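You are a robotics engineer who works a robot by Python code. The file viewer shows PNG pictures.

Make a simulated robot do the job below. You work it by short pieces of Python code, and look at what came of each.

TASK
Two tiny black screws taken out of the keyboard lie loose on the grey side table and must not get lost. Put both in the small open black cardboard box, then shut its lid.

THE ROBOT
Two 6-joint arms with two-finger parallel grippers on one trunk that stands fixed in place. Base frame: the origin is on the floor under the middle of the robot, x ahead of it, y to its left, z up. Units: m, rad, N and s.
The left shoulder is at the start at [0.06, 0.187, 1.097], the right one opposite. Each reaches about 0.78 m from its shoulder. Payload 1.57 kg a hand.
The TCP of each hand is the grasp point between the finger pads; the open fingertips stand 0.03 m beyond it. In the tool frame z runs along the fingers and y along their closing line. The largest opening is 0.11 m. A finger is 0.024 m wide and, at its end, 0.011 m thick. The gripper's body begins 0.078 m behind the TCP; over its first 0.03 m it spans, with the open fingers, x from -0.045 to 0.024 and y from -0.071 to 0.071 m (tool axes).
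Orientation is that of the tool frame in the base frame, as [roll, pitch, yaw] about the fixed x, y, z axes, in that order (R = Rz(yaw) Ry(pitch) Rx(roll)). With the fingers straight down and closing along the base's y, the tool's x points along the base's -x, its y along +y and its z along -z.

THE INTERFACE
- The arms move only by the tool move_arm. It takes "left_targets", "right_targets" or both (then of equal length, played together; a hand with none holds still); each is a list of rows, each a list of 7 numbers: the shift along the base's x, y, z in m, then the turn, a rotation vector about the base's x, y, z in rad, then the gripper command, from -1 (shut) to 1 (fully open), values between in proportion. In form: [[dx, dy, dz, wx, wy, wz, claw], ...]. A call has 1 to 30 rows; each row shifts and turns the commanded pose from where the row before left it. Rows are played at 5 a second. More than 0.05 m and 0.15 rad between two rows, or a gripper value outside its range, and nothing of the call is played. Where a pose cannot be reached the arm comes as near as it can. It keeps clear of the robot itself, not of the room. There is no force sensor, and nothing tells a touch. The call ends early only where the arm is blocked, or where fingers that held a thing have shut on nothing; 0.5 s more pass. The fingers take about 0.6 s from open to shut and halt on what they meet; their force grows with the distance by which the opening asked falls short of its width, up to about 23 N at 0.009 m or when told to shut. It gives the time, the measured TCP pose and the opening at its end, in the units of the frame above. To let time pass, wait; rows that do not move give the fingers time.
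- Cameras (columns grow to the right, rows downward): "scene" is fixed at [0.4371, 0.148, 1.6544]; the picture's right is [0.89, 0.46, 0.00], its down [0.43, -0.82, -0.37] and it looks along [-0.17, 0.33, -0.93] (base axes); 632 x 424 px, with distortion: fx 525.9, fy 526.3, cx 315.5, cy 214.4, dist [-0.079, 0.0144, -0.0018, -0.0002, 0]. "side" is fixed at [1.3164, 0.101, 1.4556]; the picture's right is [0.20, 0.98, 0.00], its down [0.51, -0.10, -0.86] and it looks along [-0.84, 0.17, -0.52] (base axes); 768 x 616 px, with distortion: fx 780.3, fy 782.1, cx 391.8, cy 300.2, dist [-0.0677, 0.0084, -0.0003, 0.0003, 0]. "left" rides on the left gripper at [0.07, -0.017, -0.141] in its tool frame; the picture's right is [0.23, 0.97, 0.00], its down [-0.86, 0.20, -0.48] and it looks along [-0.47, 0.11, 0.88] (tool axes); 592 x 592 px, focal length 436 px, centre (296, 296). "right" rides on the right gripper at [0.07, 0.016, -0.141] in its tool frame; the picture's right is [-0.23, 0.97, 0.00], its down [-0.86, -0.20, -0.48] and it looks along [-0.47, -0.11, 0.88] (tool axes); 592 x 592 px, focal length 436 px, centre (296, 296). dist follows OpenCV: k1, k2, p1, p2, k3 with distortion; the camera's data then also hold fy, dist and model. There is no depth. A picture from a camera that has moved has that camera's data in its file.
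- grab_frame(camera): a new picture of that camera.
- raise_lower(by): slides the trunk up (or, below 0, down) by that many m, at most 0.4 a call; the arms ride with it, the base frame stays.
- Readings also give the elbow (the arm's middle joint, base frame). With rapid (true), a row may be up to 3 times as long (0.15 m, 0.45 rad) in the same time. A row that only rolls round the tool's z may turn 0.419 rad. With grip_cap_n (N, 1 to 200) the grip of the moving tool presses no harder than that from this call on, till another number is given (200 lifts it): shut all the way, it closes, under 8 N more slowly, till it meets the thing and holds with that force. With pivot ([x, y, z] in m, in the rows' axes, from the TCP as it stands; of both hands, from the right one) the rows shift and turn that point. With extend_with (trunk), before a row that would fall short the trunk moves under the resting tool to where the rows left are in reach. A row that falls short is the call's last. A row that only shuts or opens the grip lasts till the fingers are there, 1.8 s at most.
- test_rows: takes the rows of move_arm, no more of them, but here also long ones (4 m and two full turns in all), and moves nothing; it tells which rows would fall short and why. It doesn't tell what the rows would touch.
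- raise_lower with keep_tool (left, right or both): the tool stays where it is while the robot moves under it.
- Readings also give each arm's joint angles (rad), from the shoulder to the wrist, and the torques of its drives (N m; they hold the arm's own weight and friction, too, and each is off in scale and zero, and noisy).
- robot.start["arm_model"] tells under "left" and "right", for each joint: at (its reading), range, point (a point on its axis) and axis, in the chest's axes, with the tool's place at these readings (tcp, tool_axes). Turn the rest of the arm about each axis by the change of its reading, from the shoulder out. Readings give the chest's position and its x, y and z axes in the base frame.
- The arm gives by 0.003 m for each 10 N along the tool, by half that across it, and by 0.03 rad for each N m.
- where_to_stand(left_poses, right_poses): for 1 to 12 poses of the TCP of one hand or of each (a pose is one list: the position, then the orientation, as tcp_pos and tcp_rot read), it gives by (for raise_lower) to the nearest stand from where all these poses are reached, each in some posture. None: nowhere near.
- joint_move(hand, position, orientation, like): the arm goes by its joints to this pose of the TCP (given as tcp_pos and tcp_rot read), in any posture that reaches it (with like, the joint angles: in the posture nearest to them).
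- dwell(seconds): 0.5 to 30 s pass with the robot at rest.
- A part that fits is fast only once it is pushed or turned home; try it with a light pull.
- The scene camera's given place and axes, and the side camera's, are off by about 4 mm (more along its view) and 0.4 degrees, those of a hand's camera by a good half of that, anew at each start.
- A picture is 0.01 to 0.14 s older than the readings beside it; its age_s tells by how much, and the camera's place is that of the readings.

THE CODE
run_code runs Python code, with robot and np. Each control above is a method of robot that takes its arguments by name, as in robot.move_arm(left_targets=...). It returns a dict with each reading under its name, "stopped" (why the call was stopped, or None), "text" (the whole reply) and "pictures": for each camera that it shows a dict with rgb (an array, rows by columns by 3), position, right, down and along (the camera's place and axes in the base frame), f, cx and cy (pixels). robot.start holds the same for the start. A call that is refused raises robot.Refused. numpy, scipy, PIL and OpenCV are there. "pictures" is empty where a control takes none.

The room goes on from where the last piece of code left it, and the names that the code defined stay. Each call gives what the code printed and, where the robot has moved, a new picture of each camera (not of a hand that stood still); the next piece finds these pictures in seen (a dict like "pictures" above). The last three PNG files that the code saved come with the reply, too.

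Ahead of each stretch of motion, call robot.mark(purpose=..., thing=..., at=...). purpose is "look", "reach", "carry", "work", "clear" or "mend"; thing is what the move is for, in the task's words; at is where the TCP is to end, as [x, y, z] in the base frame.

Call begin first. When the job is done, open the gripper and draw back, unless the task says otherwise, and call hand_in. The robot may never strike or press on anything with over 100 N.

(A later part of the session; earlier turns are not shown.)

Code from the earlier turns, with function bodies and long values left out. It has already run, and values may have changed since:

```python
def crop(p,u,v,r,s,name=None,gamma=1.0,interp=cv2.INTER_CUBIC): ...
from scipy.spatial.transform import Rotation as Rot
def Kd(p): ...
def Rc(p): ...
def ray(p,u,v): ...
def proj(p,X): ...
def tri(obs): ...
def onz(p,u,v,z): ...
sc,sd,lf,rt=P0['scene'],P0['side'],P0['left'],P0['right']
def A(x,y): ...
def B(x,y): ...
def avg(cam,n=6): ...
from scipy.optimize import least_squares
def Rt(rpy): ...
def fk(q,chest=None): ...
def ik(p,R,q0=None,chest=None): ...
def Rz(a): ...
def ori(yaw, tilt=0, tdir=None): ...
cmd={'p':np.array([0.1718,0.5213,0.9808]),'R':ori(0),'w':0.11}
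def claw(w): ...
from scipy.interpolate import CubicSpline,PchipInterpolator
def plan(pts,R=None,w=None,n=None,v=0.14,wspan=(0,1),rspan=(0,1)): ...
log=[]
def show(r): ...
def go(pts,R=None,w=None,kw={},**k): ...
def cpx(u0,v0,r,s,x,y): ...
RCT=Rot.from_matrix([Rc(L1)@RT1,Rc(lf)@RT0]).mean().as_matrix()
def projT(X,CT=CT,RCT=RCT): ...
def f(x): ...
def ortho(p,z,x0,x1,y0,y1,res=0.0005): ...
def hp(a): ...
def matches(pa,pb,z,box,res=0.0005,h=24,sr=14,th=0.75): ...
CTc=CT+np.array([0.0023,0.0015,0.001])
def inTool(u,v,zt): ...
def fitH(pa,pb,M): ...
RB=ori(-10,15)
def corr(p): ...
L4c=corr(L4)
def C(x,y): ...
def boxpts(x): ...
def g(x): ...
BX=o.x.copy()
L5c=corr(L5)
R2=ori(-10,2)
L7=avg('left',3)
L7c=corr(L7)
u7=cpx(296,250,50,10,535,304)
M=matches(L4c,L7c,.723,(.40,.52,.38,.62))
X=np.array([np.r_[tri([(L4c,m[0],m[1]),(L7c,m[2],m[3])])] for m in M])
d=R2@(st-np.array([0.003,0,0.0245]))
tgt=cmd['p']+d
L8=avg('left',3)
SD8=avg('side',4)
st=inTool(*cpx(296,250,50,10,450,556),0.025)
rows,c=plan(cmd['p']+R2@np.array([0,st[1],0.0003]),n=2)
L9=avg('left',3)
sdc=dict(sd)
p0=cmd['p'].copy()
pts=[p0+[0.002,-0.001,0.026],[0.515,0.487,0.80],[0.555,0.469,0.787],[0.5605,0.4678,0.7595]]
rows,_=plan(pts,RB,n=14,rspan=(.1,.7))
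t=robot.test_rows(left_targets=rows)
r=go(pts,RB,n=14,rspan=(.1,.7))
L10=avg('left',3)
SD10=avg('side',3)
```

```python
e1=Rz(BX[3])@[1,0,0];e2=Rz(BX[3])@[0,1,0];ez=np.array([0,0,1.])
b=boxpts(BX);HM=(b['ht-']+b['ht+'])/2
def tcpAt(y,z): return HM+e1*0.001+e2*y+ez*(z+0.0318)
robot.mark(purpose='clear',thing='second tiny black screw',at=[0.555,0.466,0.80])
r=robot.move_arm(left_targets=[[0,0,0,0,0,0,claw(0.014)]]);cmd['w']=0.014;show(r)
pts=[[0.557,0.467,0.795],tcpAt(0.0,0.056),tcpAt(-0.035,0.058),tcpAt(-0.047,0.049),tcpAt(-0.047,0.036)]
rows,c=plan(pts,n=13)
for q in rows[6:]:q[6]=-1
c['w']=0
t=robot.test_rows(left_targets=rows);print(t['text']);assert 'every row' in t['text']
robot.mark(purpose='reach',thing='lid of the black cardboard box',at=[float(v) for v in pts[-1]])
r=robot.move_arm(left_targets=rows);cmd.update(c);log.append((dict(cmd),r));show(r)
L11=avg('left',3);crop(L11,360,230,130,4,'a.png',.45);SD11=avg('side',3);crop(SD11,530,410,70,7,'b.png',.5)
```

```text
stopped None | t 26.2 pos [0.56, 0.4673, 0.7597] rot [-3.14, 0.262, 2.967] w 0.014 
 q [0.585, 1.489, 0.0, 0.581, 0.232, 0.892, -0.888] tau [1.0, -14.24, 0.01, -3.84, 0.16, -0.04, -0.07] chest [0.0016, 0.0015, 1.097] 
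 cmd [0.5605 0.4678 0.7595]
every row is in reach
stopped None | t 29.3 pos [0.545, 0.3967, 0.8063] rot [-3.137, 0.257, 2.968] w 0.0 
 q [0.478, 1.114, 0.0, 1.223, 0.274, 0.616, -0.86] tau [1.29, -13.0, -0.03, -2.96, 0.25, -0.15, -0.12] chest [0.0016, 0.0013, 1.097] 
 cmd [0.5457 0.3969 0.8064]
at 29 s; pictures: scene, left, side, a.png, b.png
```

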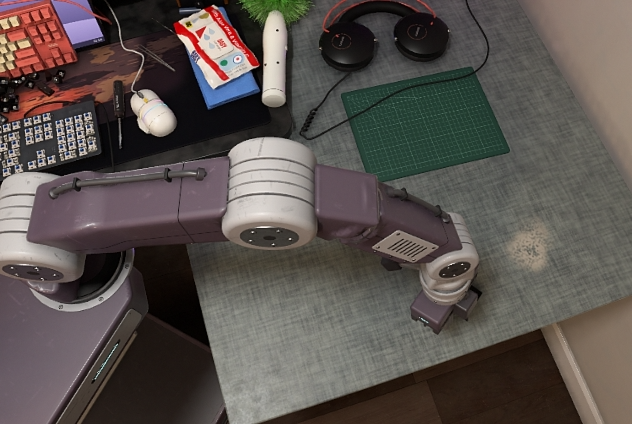

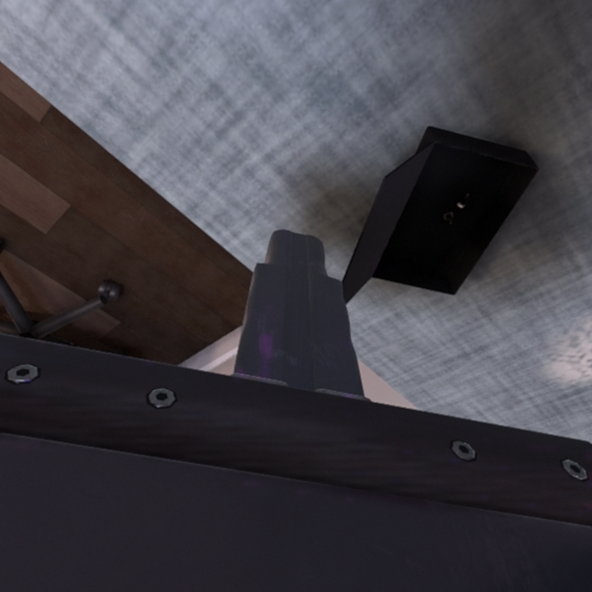

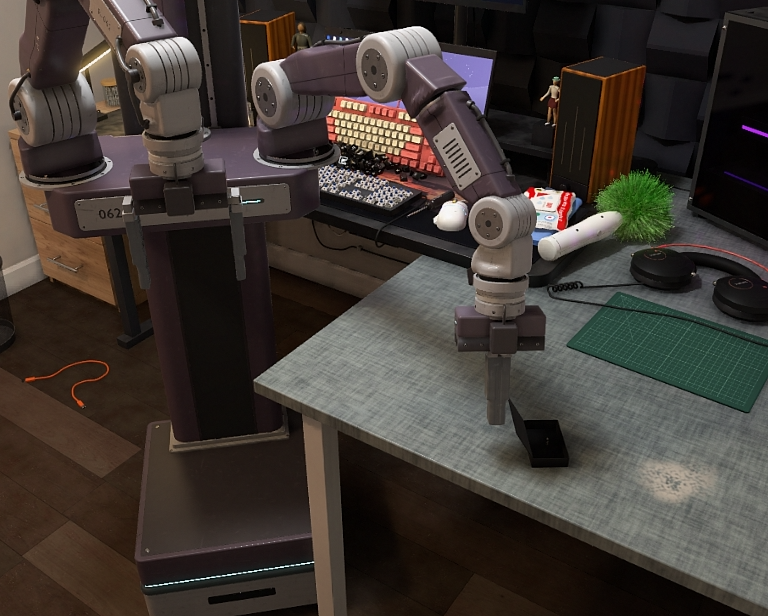

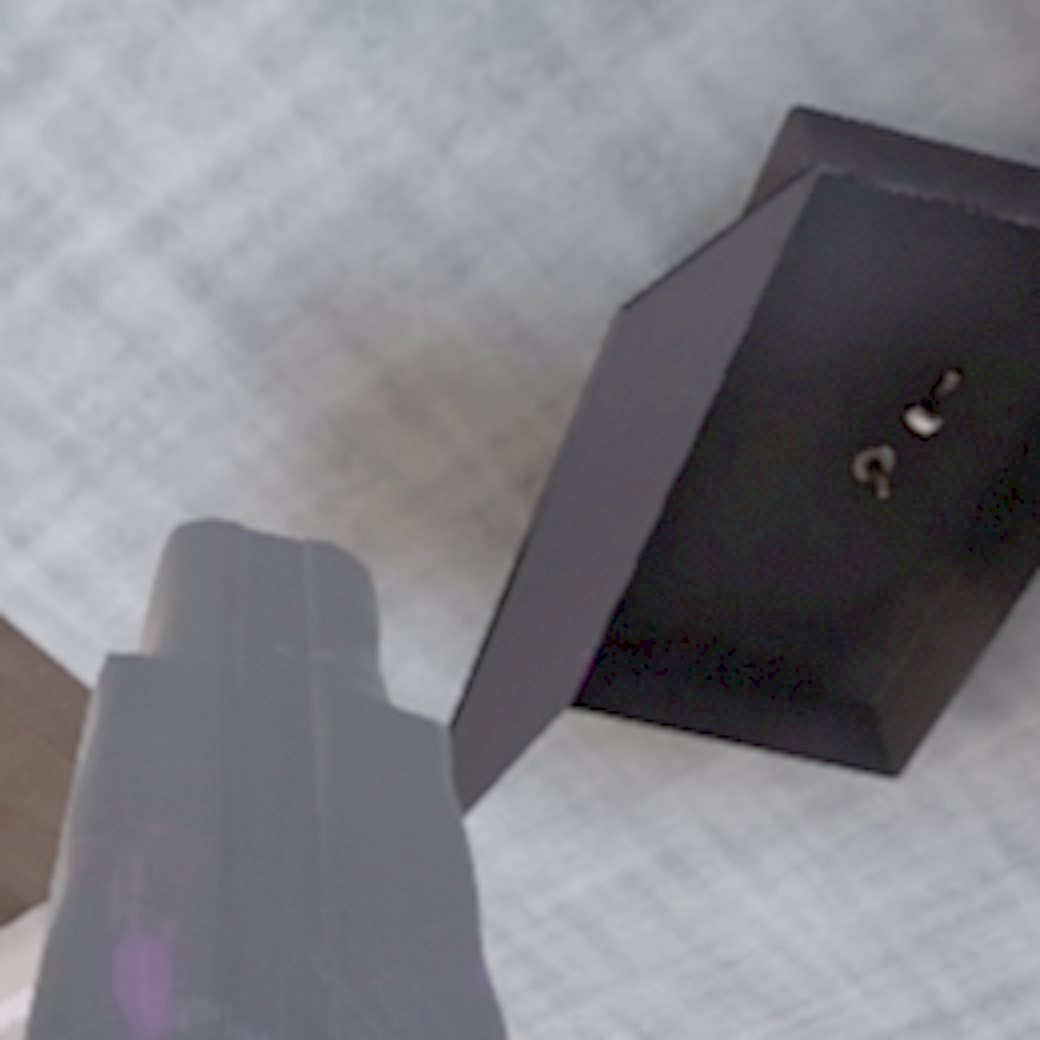

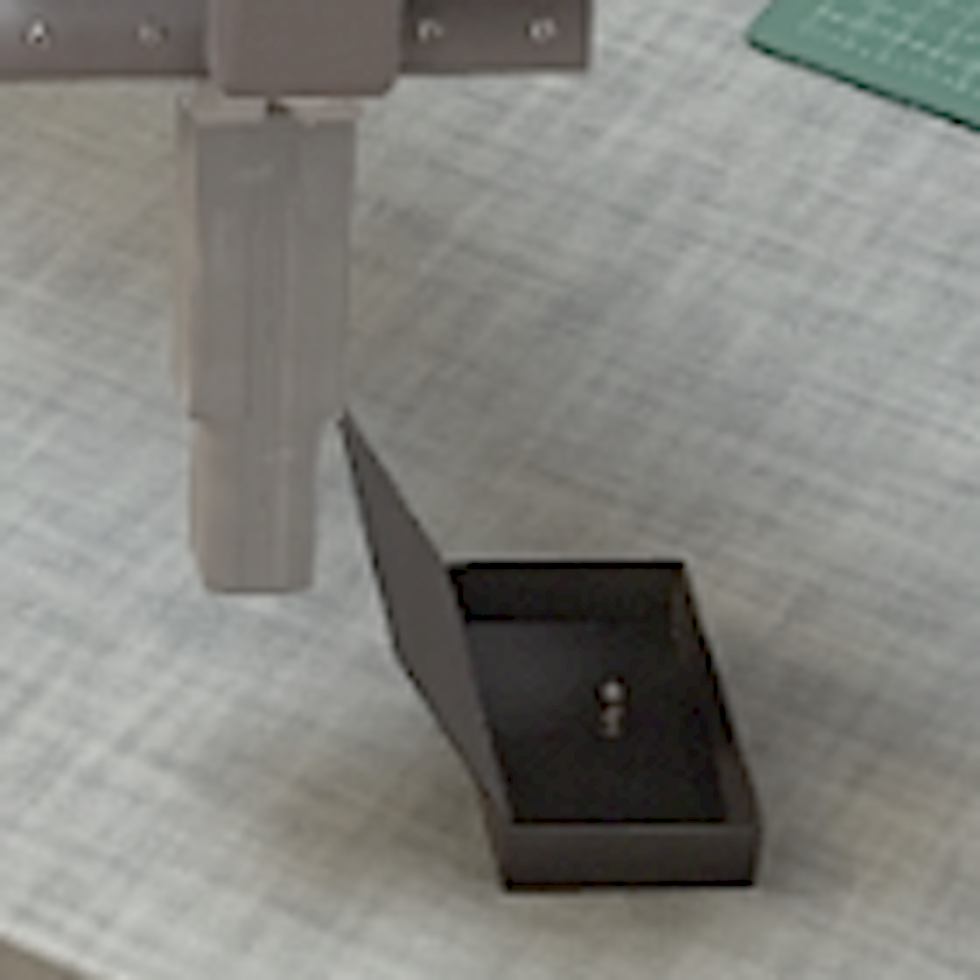

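```python
pts=[tcpAt(y-0.010,z) for y,z in[(-0.026,0.0365),(-0.013,0.041),(0,0.042),(0.014,0.040)]]
robot.mark(purpose='work',thing='lid of the black cardboard box',at=[float(v) for v in tcpAt(0.032,0.002)])
r=go(pts,n=9)
L12=avg('left',3);crop(L12,330,230,130,4,'a.png',.45);SD12=avg('side',3);crop(SD12,530,410,70,7,'b.png',.5)
```

```text
stopped None | t 31.6 pos [0.5539, 0.4462, 0.8114] rot [-3.138, 0.257, 2.97] w 0.0 
 q [0.559, 1.234, 0.0, 0.929, 0.243, 0.799, -0.883] tau [1.25, -14.7, -0.08, -3.48, 0.31, -0.13, -0.12] chest [0.0017, 0.0015, 1.097] 
 cmd [0.5545 0.4471 0.8104]
at 32 s; pictures: scene, left, side, a.png, b.png
```

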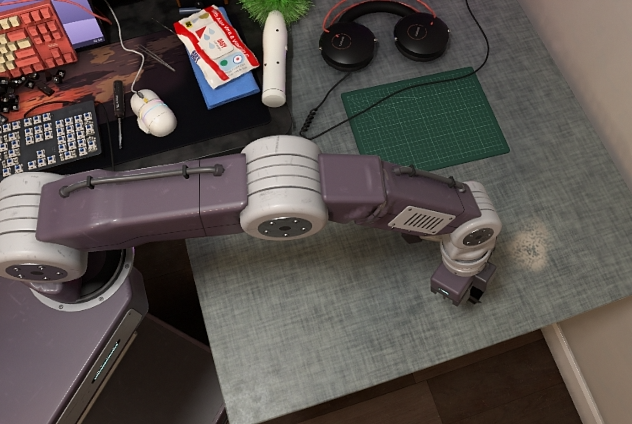

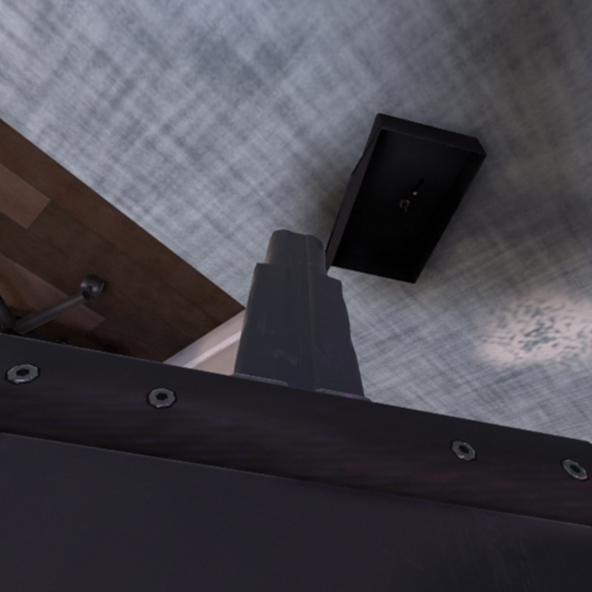

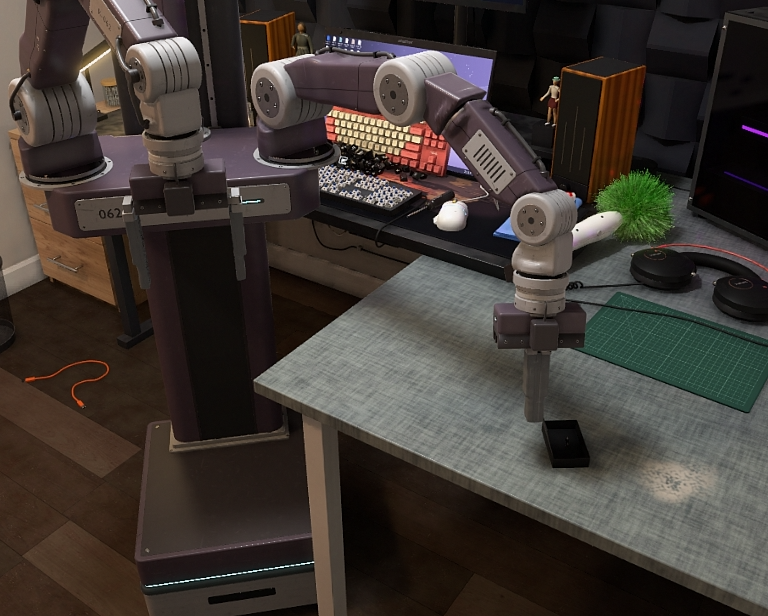

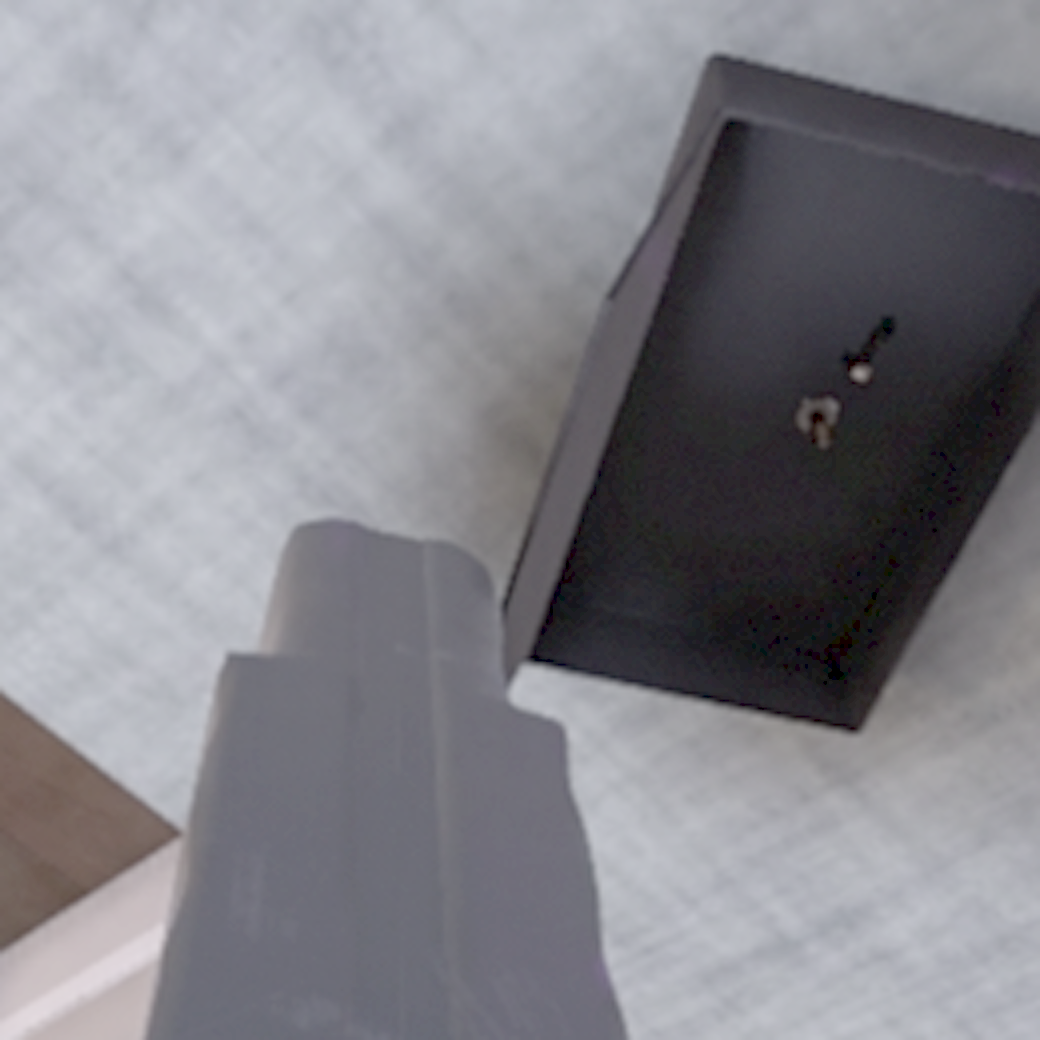

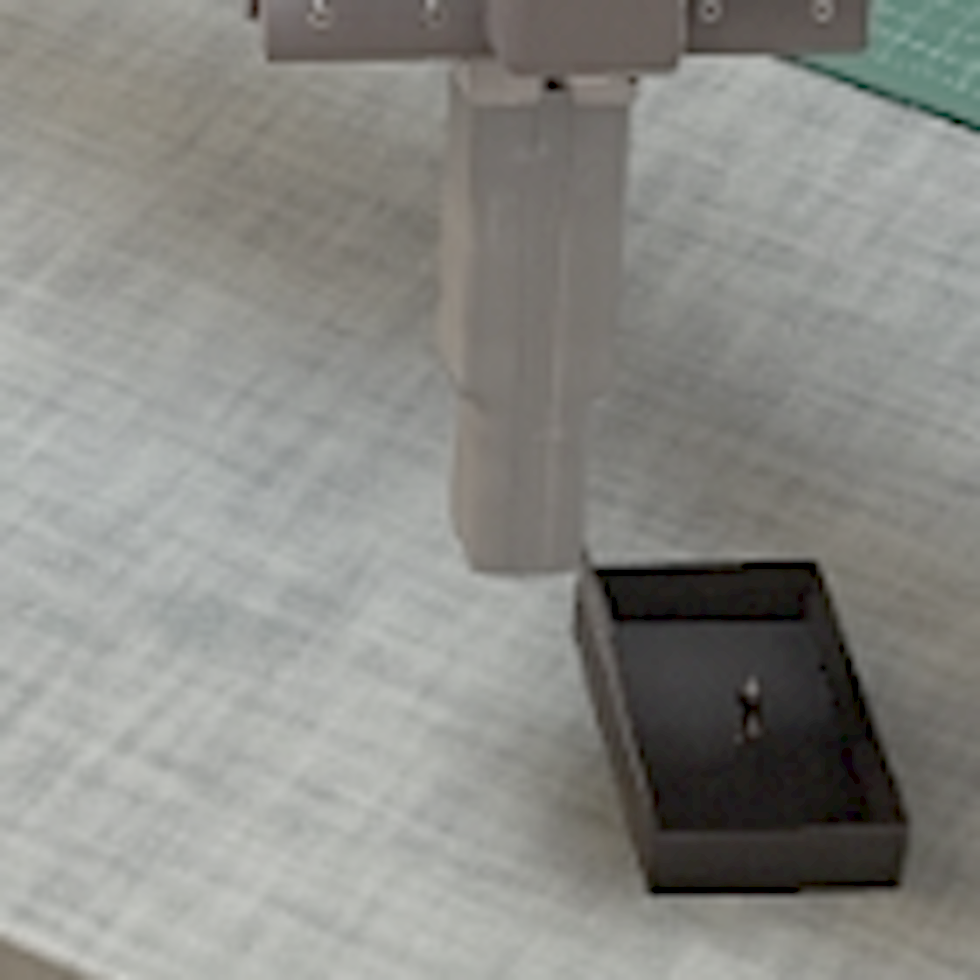

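```python
def fitbox(Lp,oL,oS,x0):
    Lc=corr(Lp)
    def mk(y):
        x=BX.copy();x[0],x[1],x[3],x[7]=y;return x
    def g(y):
        b=boxpts(mk(y))
        return np.concatenate([proj(Lc,b[k])-v for k,v in oL.items()]+[proj(sd,b[k]+BX[9:12])-v for k,v in oS.items()])
    o=least_squares(g,x0,x_scale=[.01,.01,10,10]);print(o.x,o.fun.round(1));return mk(o.x)
D=lambda x,y:cpx(330,230,130,4,x,y);E=lambda x,y:cpx(530,410,70,7,x,y)
B2=fitbox(L12,{'hb-':D(713,53),'l-':D(608,298),'ft+':D(860,732),'ft-':(486,154),'fb-':(477,138)},{'ft-':E(818,562),'ft+':E(910,824),'fb+':E(900,887),'hb+':E(648,892)},[.56,.49,-10,100])
print('moved',B2[:2]-BX[:2])
def inToolX(u,v,xt):
    d=RCT.T@np.array([(u-295.5)/436.2,(v-295.5)/436.2,1]);return CTc+d*(xt-CTc[0])/d[0]
for q in[(330,520),(290,535),(275,590),(260,650),(228,655),(215,720),(175,850),(147,1035),(450,542),(490,580),(503,650),(510,703),(563,727),(572,800),(605,900),(625,1035)]:print(q,inToolX(*D(*q),0.0115))
crop(L12,380,200,110,5,'a.png',.45)
def RR(tilt,roll): return Rot.from_rotvec(e1*np.radians(-roll)).as_matrix()@ori(-10,tilt)
b=boxpts(B2);H2=(b['ht-']+b['ht+'])/2
for tilt,roll in[(20,10),(25,15),(28,15),(30,20),(35,20),(35,25)]:
    R=RR(tilt,roll)
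    print(tilt,roll,[ik(H2+e2*y+ez*z-R@[0.011,0.010,0.03],R) for y,z in[(0,0.045),(0.035,0.0)]])
```

```text
[  0.5625   0.4954  -9.9552 106.3278] [-0.2 -0.3 -0.1  0.4 -0.8  0.5  0.2 -0.8  0.5  0.4  0.3 -0.5  0.3  0.2
  0.1 -0.1  0.3 -0. ]
moved [0.0055 0.0279]
(330, 520) [ 0.0115 -0.0067  0.0286]
(290, 535) [ 0.0115 -0.0106  0.022 ]
(275, 590) [ 0.0115 -0.0113  0.0075]
(260, 650) [ 0.0115 -0.0119 -0.006 ]
(228, 655) [ 0.0115 -0.0144 -0.0083]
(215, 720) [ 0.0115 -0.0145 -0.0204]
(175, 850) [ 0.0115 -0.0155 -0.0402]
(147, 1035) [ 0.0115 -0.015  -0.0603]
(450, 542) [0.0115 0.0059 0.03  ]
(490, 580) [0.0115 0.0097 0.0217]
(503, 650) [0.0115 0.01   0.005 ]
(510, 703) [ 0.0115  0.0099 -0.0061]
(563, 727) [ 0.0115  0.0143 -0.0086]
(572, 800) [ 0.0115  0.0138 -0.0214]
(605, 900) [ 0.0115  0.0149 -0.0355]
(625, 1035) [ 0.0115  0.0143 -0.0515]
20 10 [(array([ 0.6656,  1.4996,  0.    ,  0.3685,  0.4027,  1.1883, -0.945 ]), 0.0), (array([ 0.7048,  1.635 ,  0.    ,  0.2485,  0.4102,  1.1383, -0.9897]), 0.0249)]
25 15 [(array([ 0.7216,  1.5778,  0.    ,  0.2485,  0.5232,  1.2643, -0.9851]), 0.001), (array([ 0.7571,  1.6548,  0.    ,  0.2485,  0.5404,  1.1597, -1.0588]), 0.0283)]
28 15 [(array([ 0.7392,  1.4381,  0.    ,  0.5737,  0.6136,  1.0929, -1.1269]), 0.0), (array([ 0.7745,  1.6667,  0.    ,  0.2485,  0.5912,  1.1458, -1.098 ]), 0.0223)]
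30 20 [(array([ 0.7732,  1.6058,  0.    ,  0.2485,  0.6472,  1.2828, -1.0391]), 0.0035), (array([ 0.8053,  1.6798,  0.    ,  0.2485,  0.6639,  1.1838, -1.1134]), 0.0323)]
35 20 [(array([ 0.8008,  1.4631,  0.    ,  0.6061,  0.7846,  1.1075, -1.2421]), 0.0), (array([ 0.8325,  1.7034,  0.    ,  0.2485,  0.7494,  1.1647, -1.178 ]), 0.0233)]
35 25 [(array([ 0.8198,  1.6385,  0.    ,  0.2485,  0.7656,  1.3026, -1.0804]), 0.0063), (array([ 0.849 ,  1.709 ,  0.    ,  0.2485,  0.7809,  1.209 , -1.1538]), 0.0367)]
at 32 s; pictures: a.png
```

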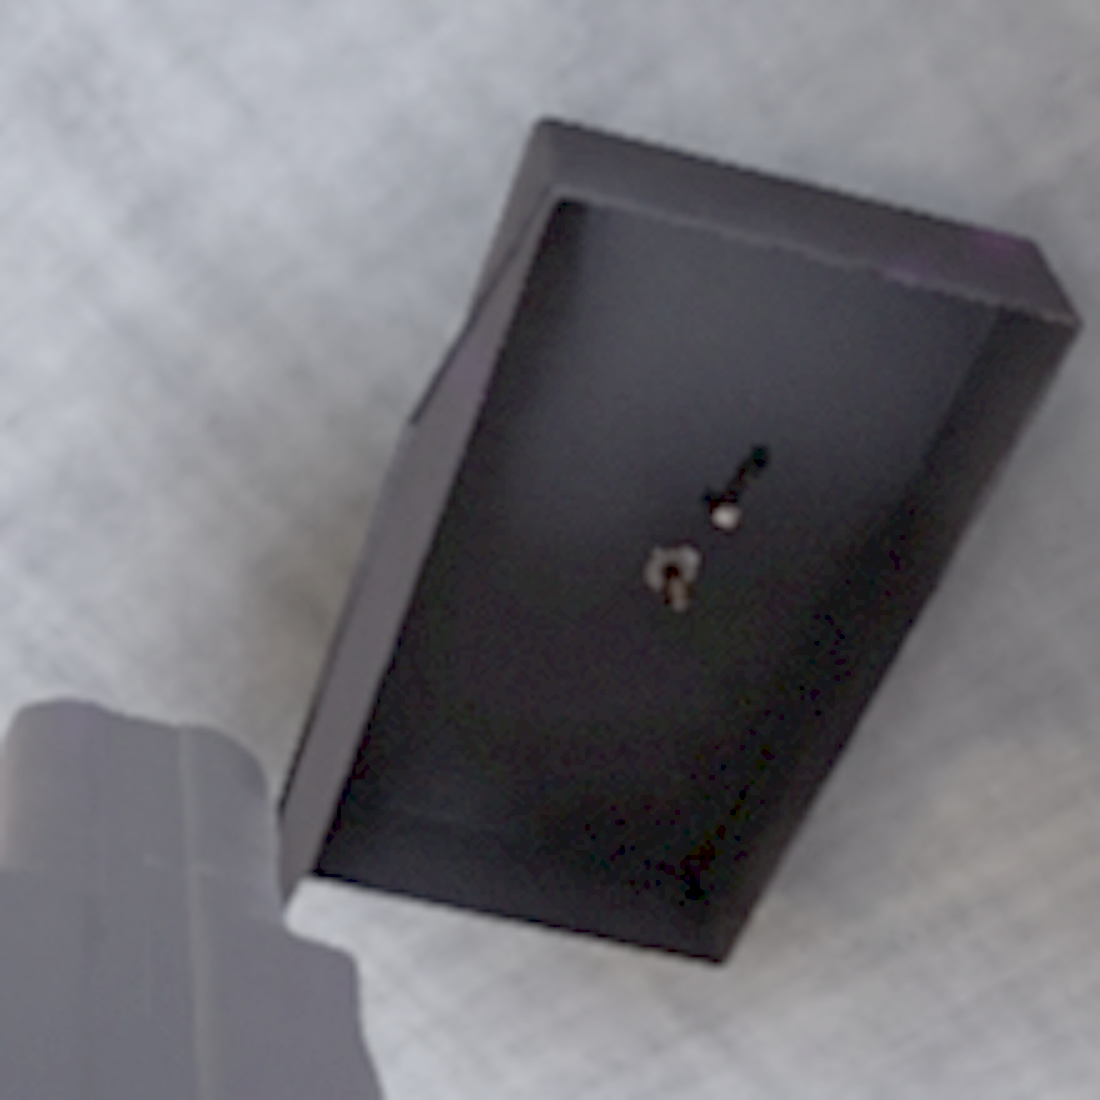

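```python
def rows_from(poses):
    p,R=cmd['p'],cmd['R'];rows=[]
    for P,Q,w in poses:
        rows.append([*map(float,P-p),*map(float,Rot.from_matrix(Q@R.T).as_rotvec()),claw(w)]);p,R=P,Q
    return rows,{'p':p.copy(),'R':R,'w':w}
def ldir(a): return e2*np.cos(np.radians(a))+ez*np.sin(np.radians(a))
def lidpose(H,a,rho,tilt,roll,w=0,s=-0.008,back=False):
    R=RR(tilt,roll);c=H+e1*s+ldir(a)*rho
    return c-R@np.array([0.011,-w/2 if back else 0,0.03]),R,w
TI=32
for a in[(H2,106,.036,TI,-16),(HM,65,.036,TI,25),(HM,65,.039,TI,25,.024,-.008,True),(HM,40,.039,TI,12,.024,-.008,True),(HM,20,.039,28,3,.024,-.008,True),(HM,1,.039,25,-3,.024,-.008,True)]:
    P,Q,w=lidpose(*a);print(a[1:],P,ik(P,Q))
Pa,Qa,_=lidpose(H2,106.3,0.058,TI,-16.3)
# path of the fingertips' low corner: off the lid, up, over its edge
c0=cmd['p']+cmd['R']@np.array([0.011,0,0.03]);c3=H2-e1*0.008+ldir(106.3)*0.045
way=np.array([c0,c0-e2*0.005+ez*0.006,c0-e2*0.005+ez*0.022,H2-e1*0.008+ldir(106.3)*0.067,c3])
fw=PchipInterpolator([0,.15,.4,.7,1],way);n=14;sm=lambda t:(lambda t:3*t*t-2*t**3)(np.clip(t,0,1))
poses=[]
for i in range(1,n+1):
    t=i/n;u=sm((t-.1)/.65);R=RR(15+(TI-15)*u,-16.3*u);c=fw(t)
    poses.append((c-R@np.array([0.011,0,0.03]),R,0.022 if t>.5 else 0))
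    print(i,round((c-H2)@e2,4),round((c-H2)[2],4),poses[-1][2])
rows,c=rows_from(poses);t=robot.test_rows(left_targets=rows);print(t['text'])
```

```text
(106, 0.036, 32, -16) [0.5407 0.4555 0.8033] (array([ 0.5955,  1.0637,  0.    ,  1.5777,  1.9731,  0.2201, -2.7709]), 0.0)
(65, 0.036, 32, 25) [0.5434 0.4739 0.7996] (array([ 0.8129,  1.6559,  0.    ,  0.2485,  0.7223,  1.3051, -1.0759]), 0.0087)
(65, 0.039, 32, 25, 0.024, -0.008, True) [0.5455 0.4858 0.7972] (array([ 0.8243,  1.6573,  0.    ,  0.2485,  0.7224,  1.2943, -1.0855]), 0.0169)
(40, 0.039, 32, 12, 0.024, -0.008, True) [0.5468 0.4933 0.7918] (array([ 0.7878,  1.4677,  0.    ,  0.6372,  0.7019,  0.9781, -1.2881]), 0.0)
(20, 0.039, 28, 3, 0.024, -0.008, True) [0.5494 0.495  0.783 ] (array([ 0.7272,  1.3662,  0.    ,  0.8501,  0.6242,  0.7464, -1.3161]), 0.0)
(1, 0.039, 25, -3, 0.024, -0.008, True) [0.5508 0.4938 0.7717] (array([ 0.677 ,  1.3344,  0.    ,  0.9496,  0.5391,  0.5922, -1.2742]), 0.0)
1 -0.0276 0.0425 0
2 -0.0294 0.0456 0
3 -0.0294 0.0501 0
4 -0.0294 0.0559 0
5 -0.0294 0.0606 0
6 -0.0292 0.0624 0
7 -0.0272 0.0632 0
8 -0.0241 0.0638 0.022
9 -0.0208 0.0642 0.022
10 -0.0184 0.0642 0.022
11 -0.0167 0.062 0.022
12 -0.0151 0.0573 0.022
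13 -0.0137 0.0508 0.022
14 -0.0126 0.0432 0.022
every row is in reach
at 32 s; pictures: scene, side
```

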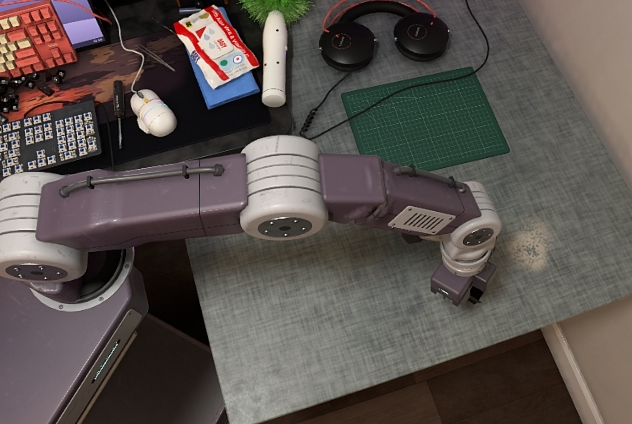

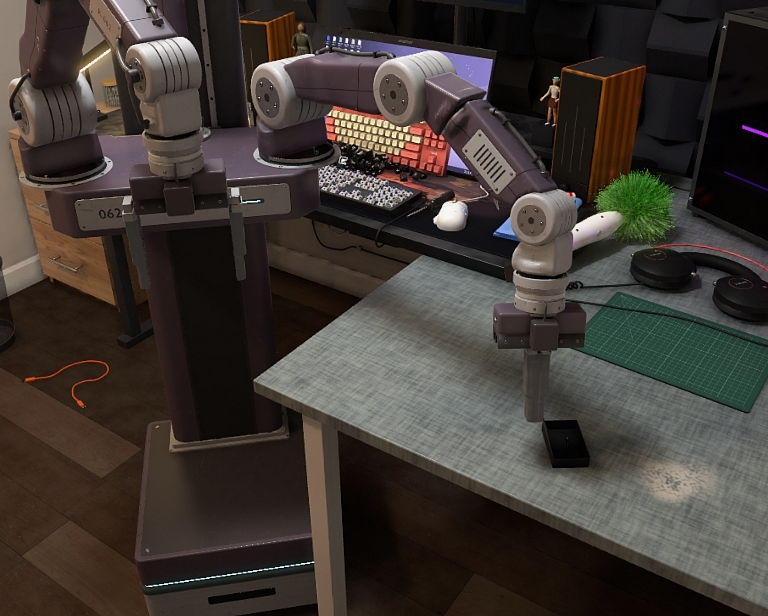

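```python
HF=HM+np.array([-0.008,-0.006,0])
for TI in(22,26,30,34,38):
    print(TI)
    for a in[(H2,106,.036,TI,-14,0,-.012),(HF,70,.036,TI,20,0,-.012),(HF,66,.036,TI,24,0,-.012),(HF,66,.039,TI,18,.024,-.012,True)]:
        P,Q,w=lidpose(*a);print('  ',a[1],a[4],ik(P,Q,q0=r['left_joint angles']))
```

```text
22
   106 -14 (array([ 0.5397,  1.0784,  0.    ,  1.4093,  0.3518,  0.2213, -1.0883]), 0.0)
   70 20 (array([ 0.7405,  1.6055,  0.    ,  0.2485,  0.5276,  1.3363, -0.9814]), 0.0053)
   66 24 (array([ 0.761 ,  1.6155,  0.    ,  0.2485,  0.5647,  1.3655, -0.9851]), 0.0178)
   66 18 (array([ 0.7475,  1.6028,  0.    ,  0.2485,  0.509 ,  1.3069, -0.995 ]), 0.0091)
26
   106 -14 (array([ 0.5692,  1.066 ,  0.    ,  1.4802,  0.9372,  0.1703, -1.6958]), 0.0)
   70 20 (array([ 0.7646,  1.4985,  0.    ,  0.5095,  0.6134,  1.1944, -1.1068]), 0.0)
   66 24 (array([ 0.7842,  1.6303,  0.    ,  0.2485,  0.6216,  1.3466, -1.0232]), 0.009)
   66 18 (array([ 0.7719,  1.6175,  0.    ,  0.2485,  0.5698,  1.2877, -1.0394]), 0.0005)
30
   106 -14 (array([ 0.6001,  1.0622,  0.    ,  1.539 ,  1.5693,  0.2011, -2.3535]), 0.0)
   70 20 (array([ 0.7882,  1.4155,  0.    ,  0.7266,  0.7196,  1.0747, -1.2464]), 0.0)
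   66 24 (array([ 0.8075,  1.6473,  0.    ,  0.2486,  0.6812,  1.329 , -1.0653]), 0.0005)
   66 18 (array([ 0.7958,  1.4565,  0.    ,  0.6312,  0.6883,  1.0919, -1.2243]), 0.0)
34
   106 -14 (array([ 0.632 ,  1.0668,  0.    ,  1.5865,  1.9056,  0.2841, -2.7188]), 0.0)
   70 20 (array([ 0.8114,  1.3724,  0.    ,  0.8645,  0.8317,  1.0023, -1.379 ]), 0.0)
   66 24 (array([ 0.8299,  1.4903,  0.    ,  0.6275,  0.7964,  1.1513, -1.2612]), 0.0)
   66 18 (array([ 0.8193,  1.4039,  0.    ,  0.7887,  0.8024,  1.0088, -1.3618]), 0.0)
38
   106 -14 (array([ 0.6646,  1.0792,  0.    ,  1.6229,  2.058 ,  0.3834, -2.9032]), 0.0)
   70 20 (array([ 0.8342,  1.3478,  0.    ,  0.9689,  0.9495,  0.9568, -1.5135]), 0.0)
   66 24 (array([ 0.8517,  1.4401,  0.    ,  0.7842,  0.905 ,  1.0777, -1.397 ]), 0.0)
   66 18 (array([ 0.8423,  1.3754,  0.    ,  0.9009,  0.9215,  0.9583, -1.4983]), 0.0)
at 32 s; pictures: none, as the robot has not moved
```

```python
TI=30;RO=-10;SS=-0.012
c3=H2+e1*SS+ldir(106.3)*0.037
way=np.array([c0,c0-e2*0.005+ez*0.006,c0-e2*0.005+ez*0.021,H2+e1*SS+ldir(106.3)*0.066,c3])
fw=PchipInterpolator([0,.15,.38,.65,1],way);n=14
poses=[]
for i in range(1,n+1):
    t=i/n;u=sm((t-.05)/.7);R=RR(15+(TI-15)*u,RO*u);c=fw(t if t<.8 else .8+.2*np.sin((t-.8)/.2*np.pi/2))
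    poses.append((c-R@np.array([0.011,0,0.03])+[0.0007,0.0005,0],R,0.026 if t>.45 else 0))
rows,c=rows_from(poses);t=robot.test_rows(left_targets=rows);print(t['text']);assert 'every row' in t['text']
robot.mark(purpose='mend',thing='lid of the black cardboard box (the box slid when pushed; pinch the lid instead)',at=[float(v) for v in c['p']])
r=robot.move_arm(left_targets=rows);cmd.update(c);log.append((dict(cmd),r));show(r)
L13=avg('left',3);crop(L13,330,230,130,4,'a.png',.45);SD13=avg('side',3);crop(SD13,550,410,70,7,'b.png',.5)
b=boxpts(B2);print({k:proj(corr(L13),v).round(1) for k,v in b.items()})
```

```text
every row is in reach
stopped None | t 34.7 pos [0.5382, 0.4582, 0.806] rot [2.94, 0.516, 2.868] w 0.026 
 q [0.627, 1.068, 0.0, 1.491, 1.236, 0.271, -2.005] tau [1.52, -12.46, 0.04, -3.08, 0.21, 0.09, -0.1] chest [0.0015, 0.0015, 1.097] 
 cmd [0.539  0.4591 0.8051]
{'hb-': array([328.5,  98.9]), 'ht-': array([332.3, 123.6]), 'fb-': array([434.5, 114.3]), 'ft-': array([442.5, 138.4]), 'l-': array([305.2, 217.4]), 'hb+': array([292.5, 220.2]), 'ht+': array([294.1, 242. ]), 'fb+': array([372.8, 227.1]), 'ft+': array([376.8, 248.3]), 'l+': array([270.4, 322.4])}
at 35 s; pictures: scene, left, side, a.png, b.png
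```

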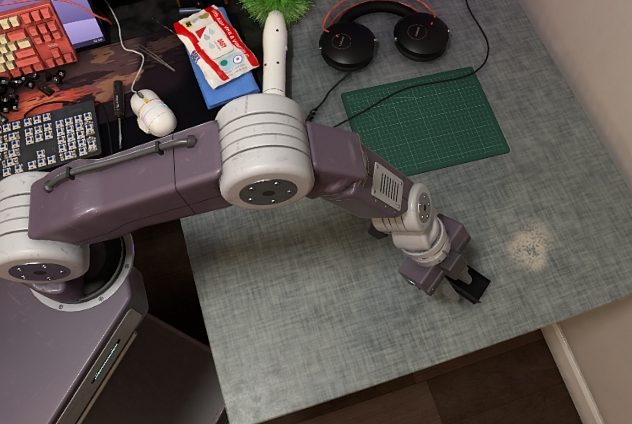

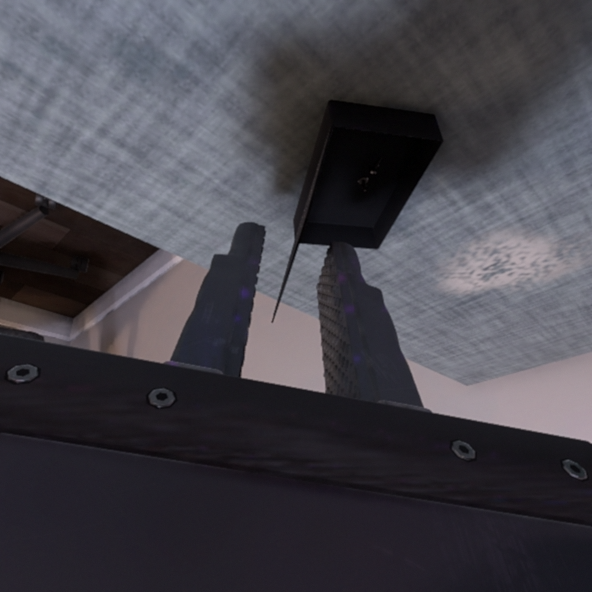

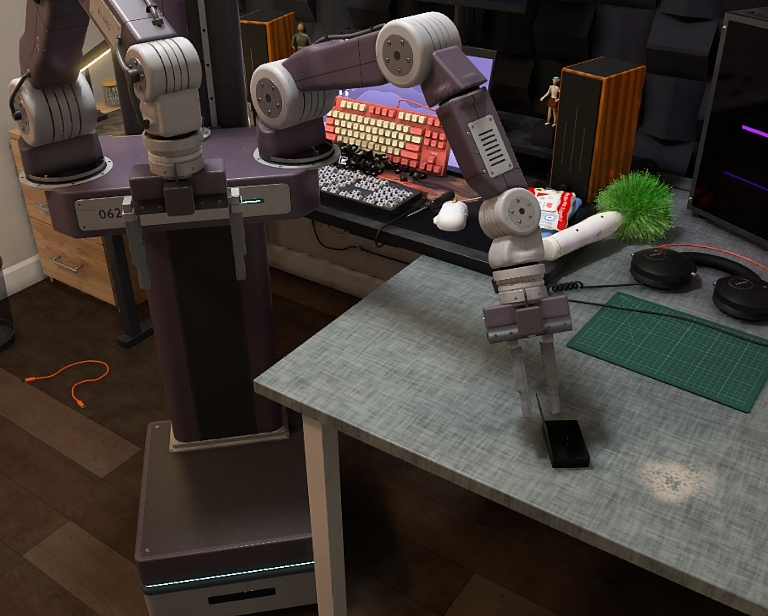

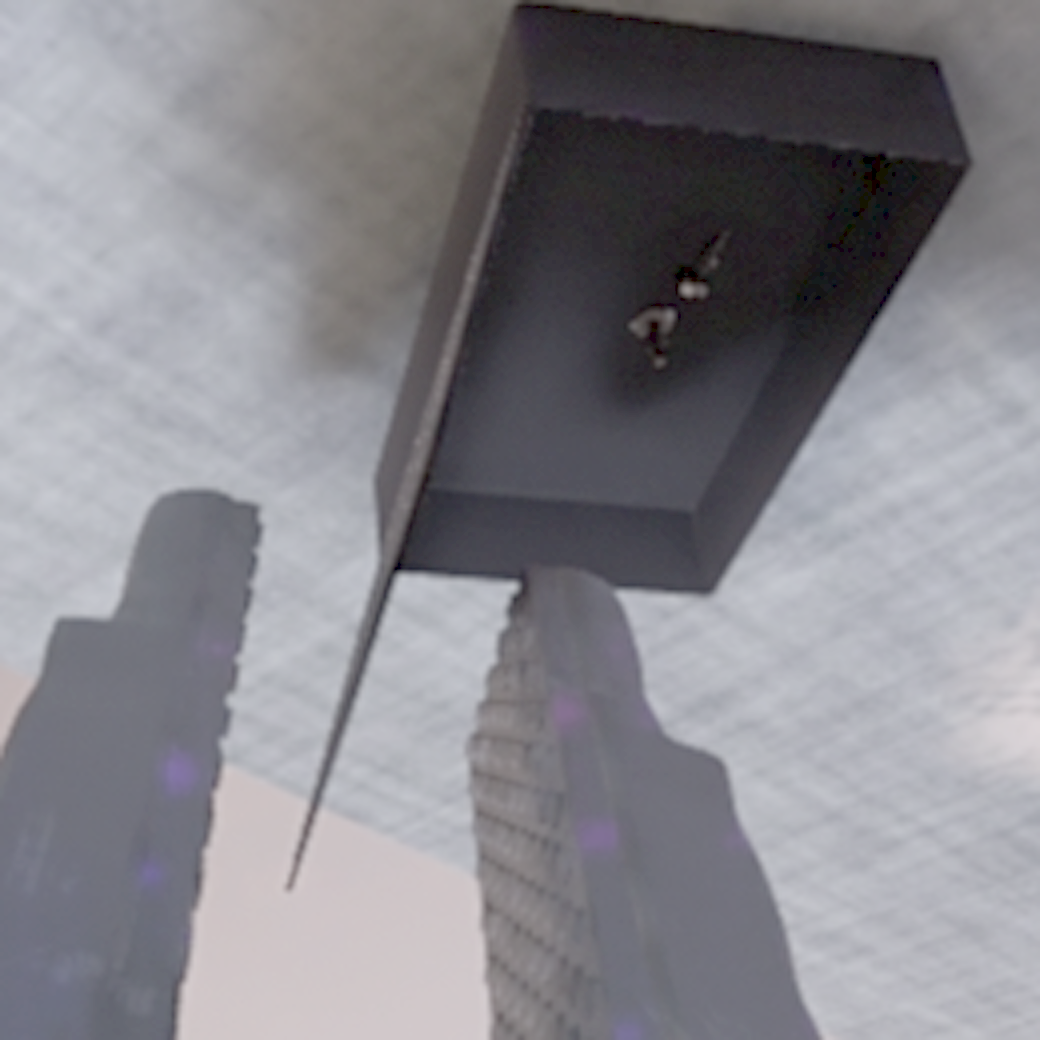

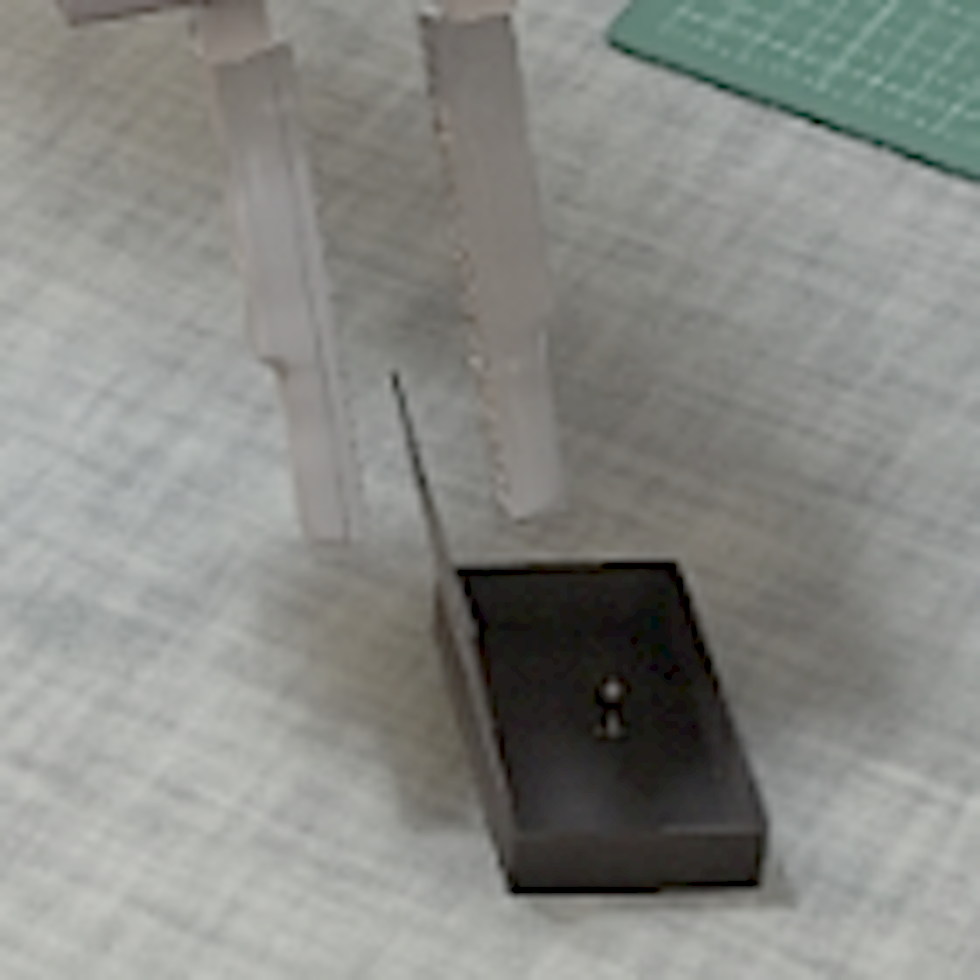

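```python
OFF=np.array([0.0007,0.0005,0])
Hs=c3-ldir(100)*0.037;Hs[2]=H2[2]
HF=HM+np.array([-0.008,-0.005,0]);n=14
poses=[(cmd['p'],cmd['R'],0)]
for i in range(1,n+1):
    u=sm(i/n);a=100-32*u;H=Hs+(HF-Hs)*sm(i/n/.9)+ez*0.0006
    P,Q,w=lidpose(H,a,0.037,TI,90-a,0,SS);poses.append((P+OFF,Q,0))
print(ik(poses[-1][0],poses[-1][1],q0=r['left_joint angles']))
rows,c=rows_from(poses);t=robot.test_rows(left_targets=rows);print(t['text']);assert 'every row' in t['text']
robot.mark(purpose='work',thing='lid of the black cardboard box',at=[float(v) for v in c['p']])
r=robot.move_arm(left_targets=rows,grip_cap_n=6);cmd.update(c);log.append((dict(cmd),r));show(r)
L14=avg('left',3);crop(L14,296,230,130,4,'a.png',.45);SD14=avg('side',3);crop(SD14,550,410,70,7,'b.png',.5)
```

```text
(array([ 0.7995,  1.5021,  0.    ,  0.5422,  0.6992,  1.1836, -1.1717]), 0.0)
every row is in reach
stopped None | t 39.5 pos [0.5319, 0.4661, 0.803] rot [-2.705, 0.485, -3.103] w 0.0002 
 q [0.801, 1.47, 0.0, 0.609, 0.712, 1.155, -1.203] tau [1.54, -14.97, 0.18, -3.37, 0.89, 0.16, -0.11] chest [0.0014, 0.0018, 1.097] 
 cmd [0.5328 0.4671 0.8027]
at 40 s; pictures: scene, left, side, a.png, b.png
```

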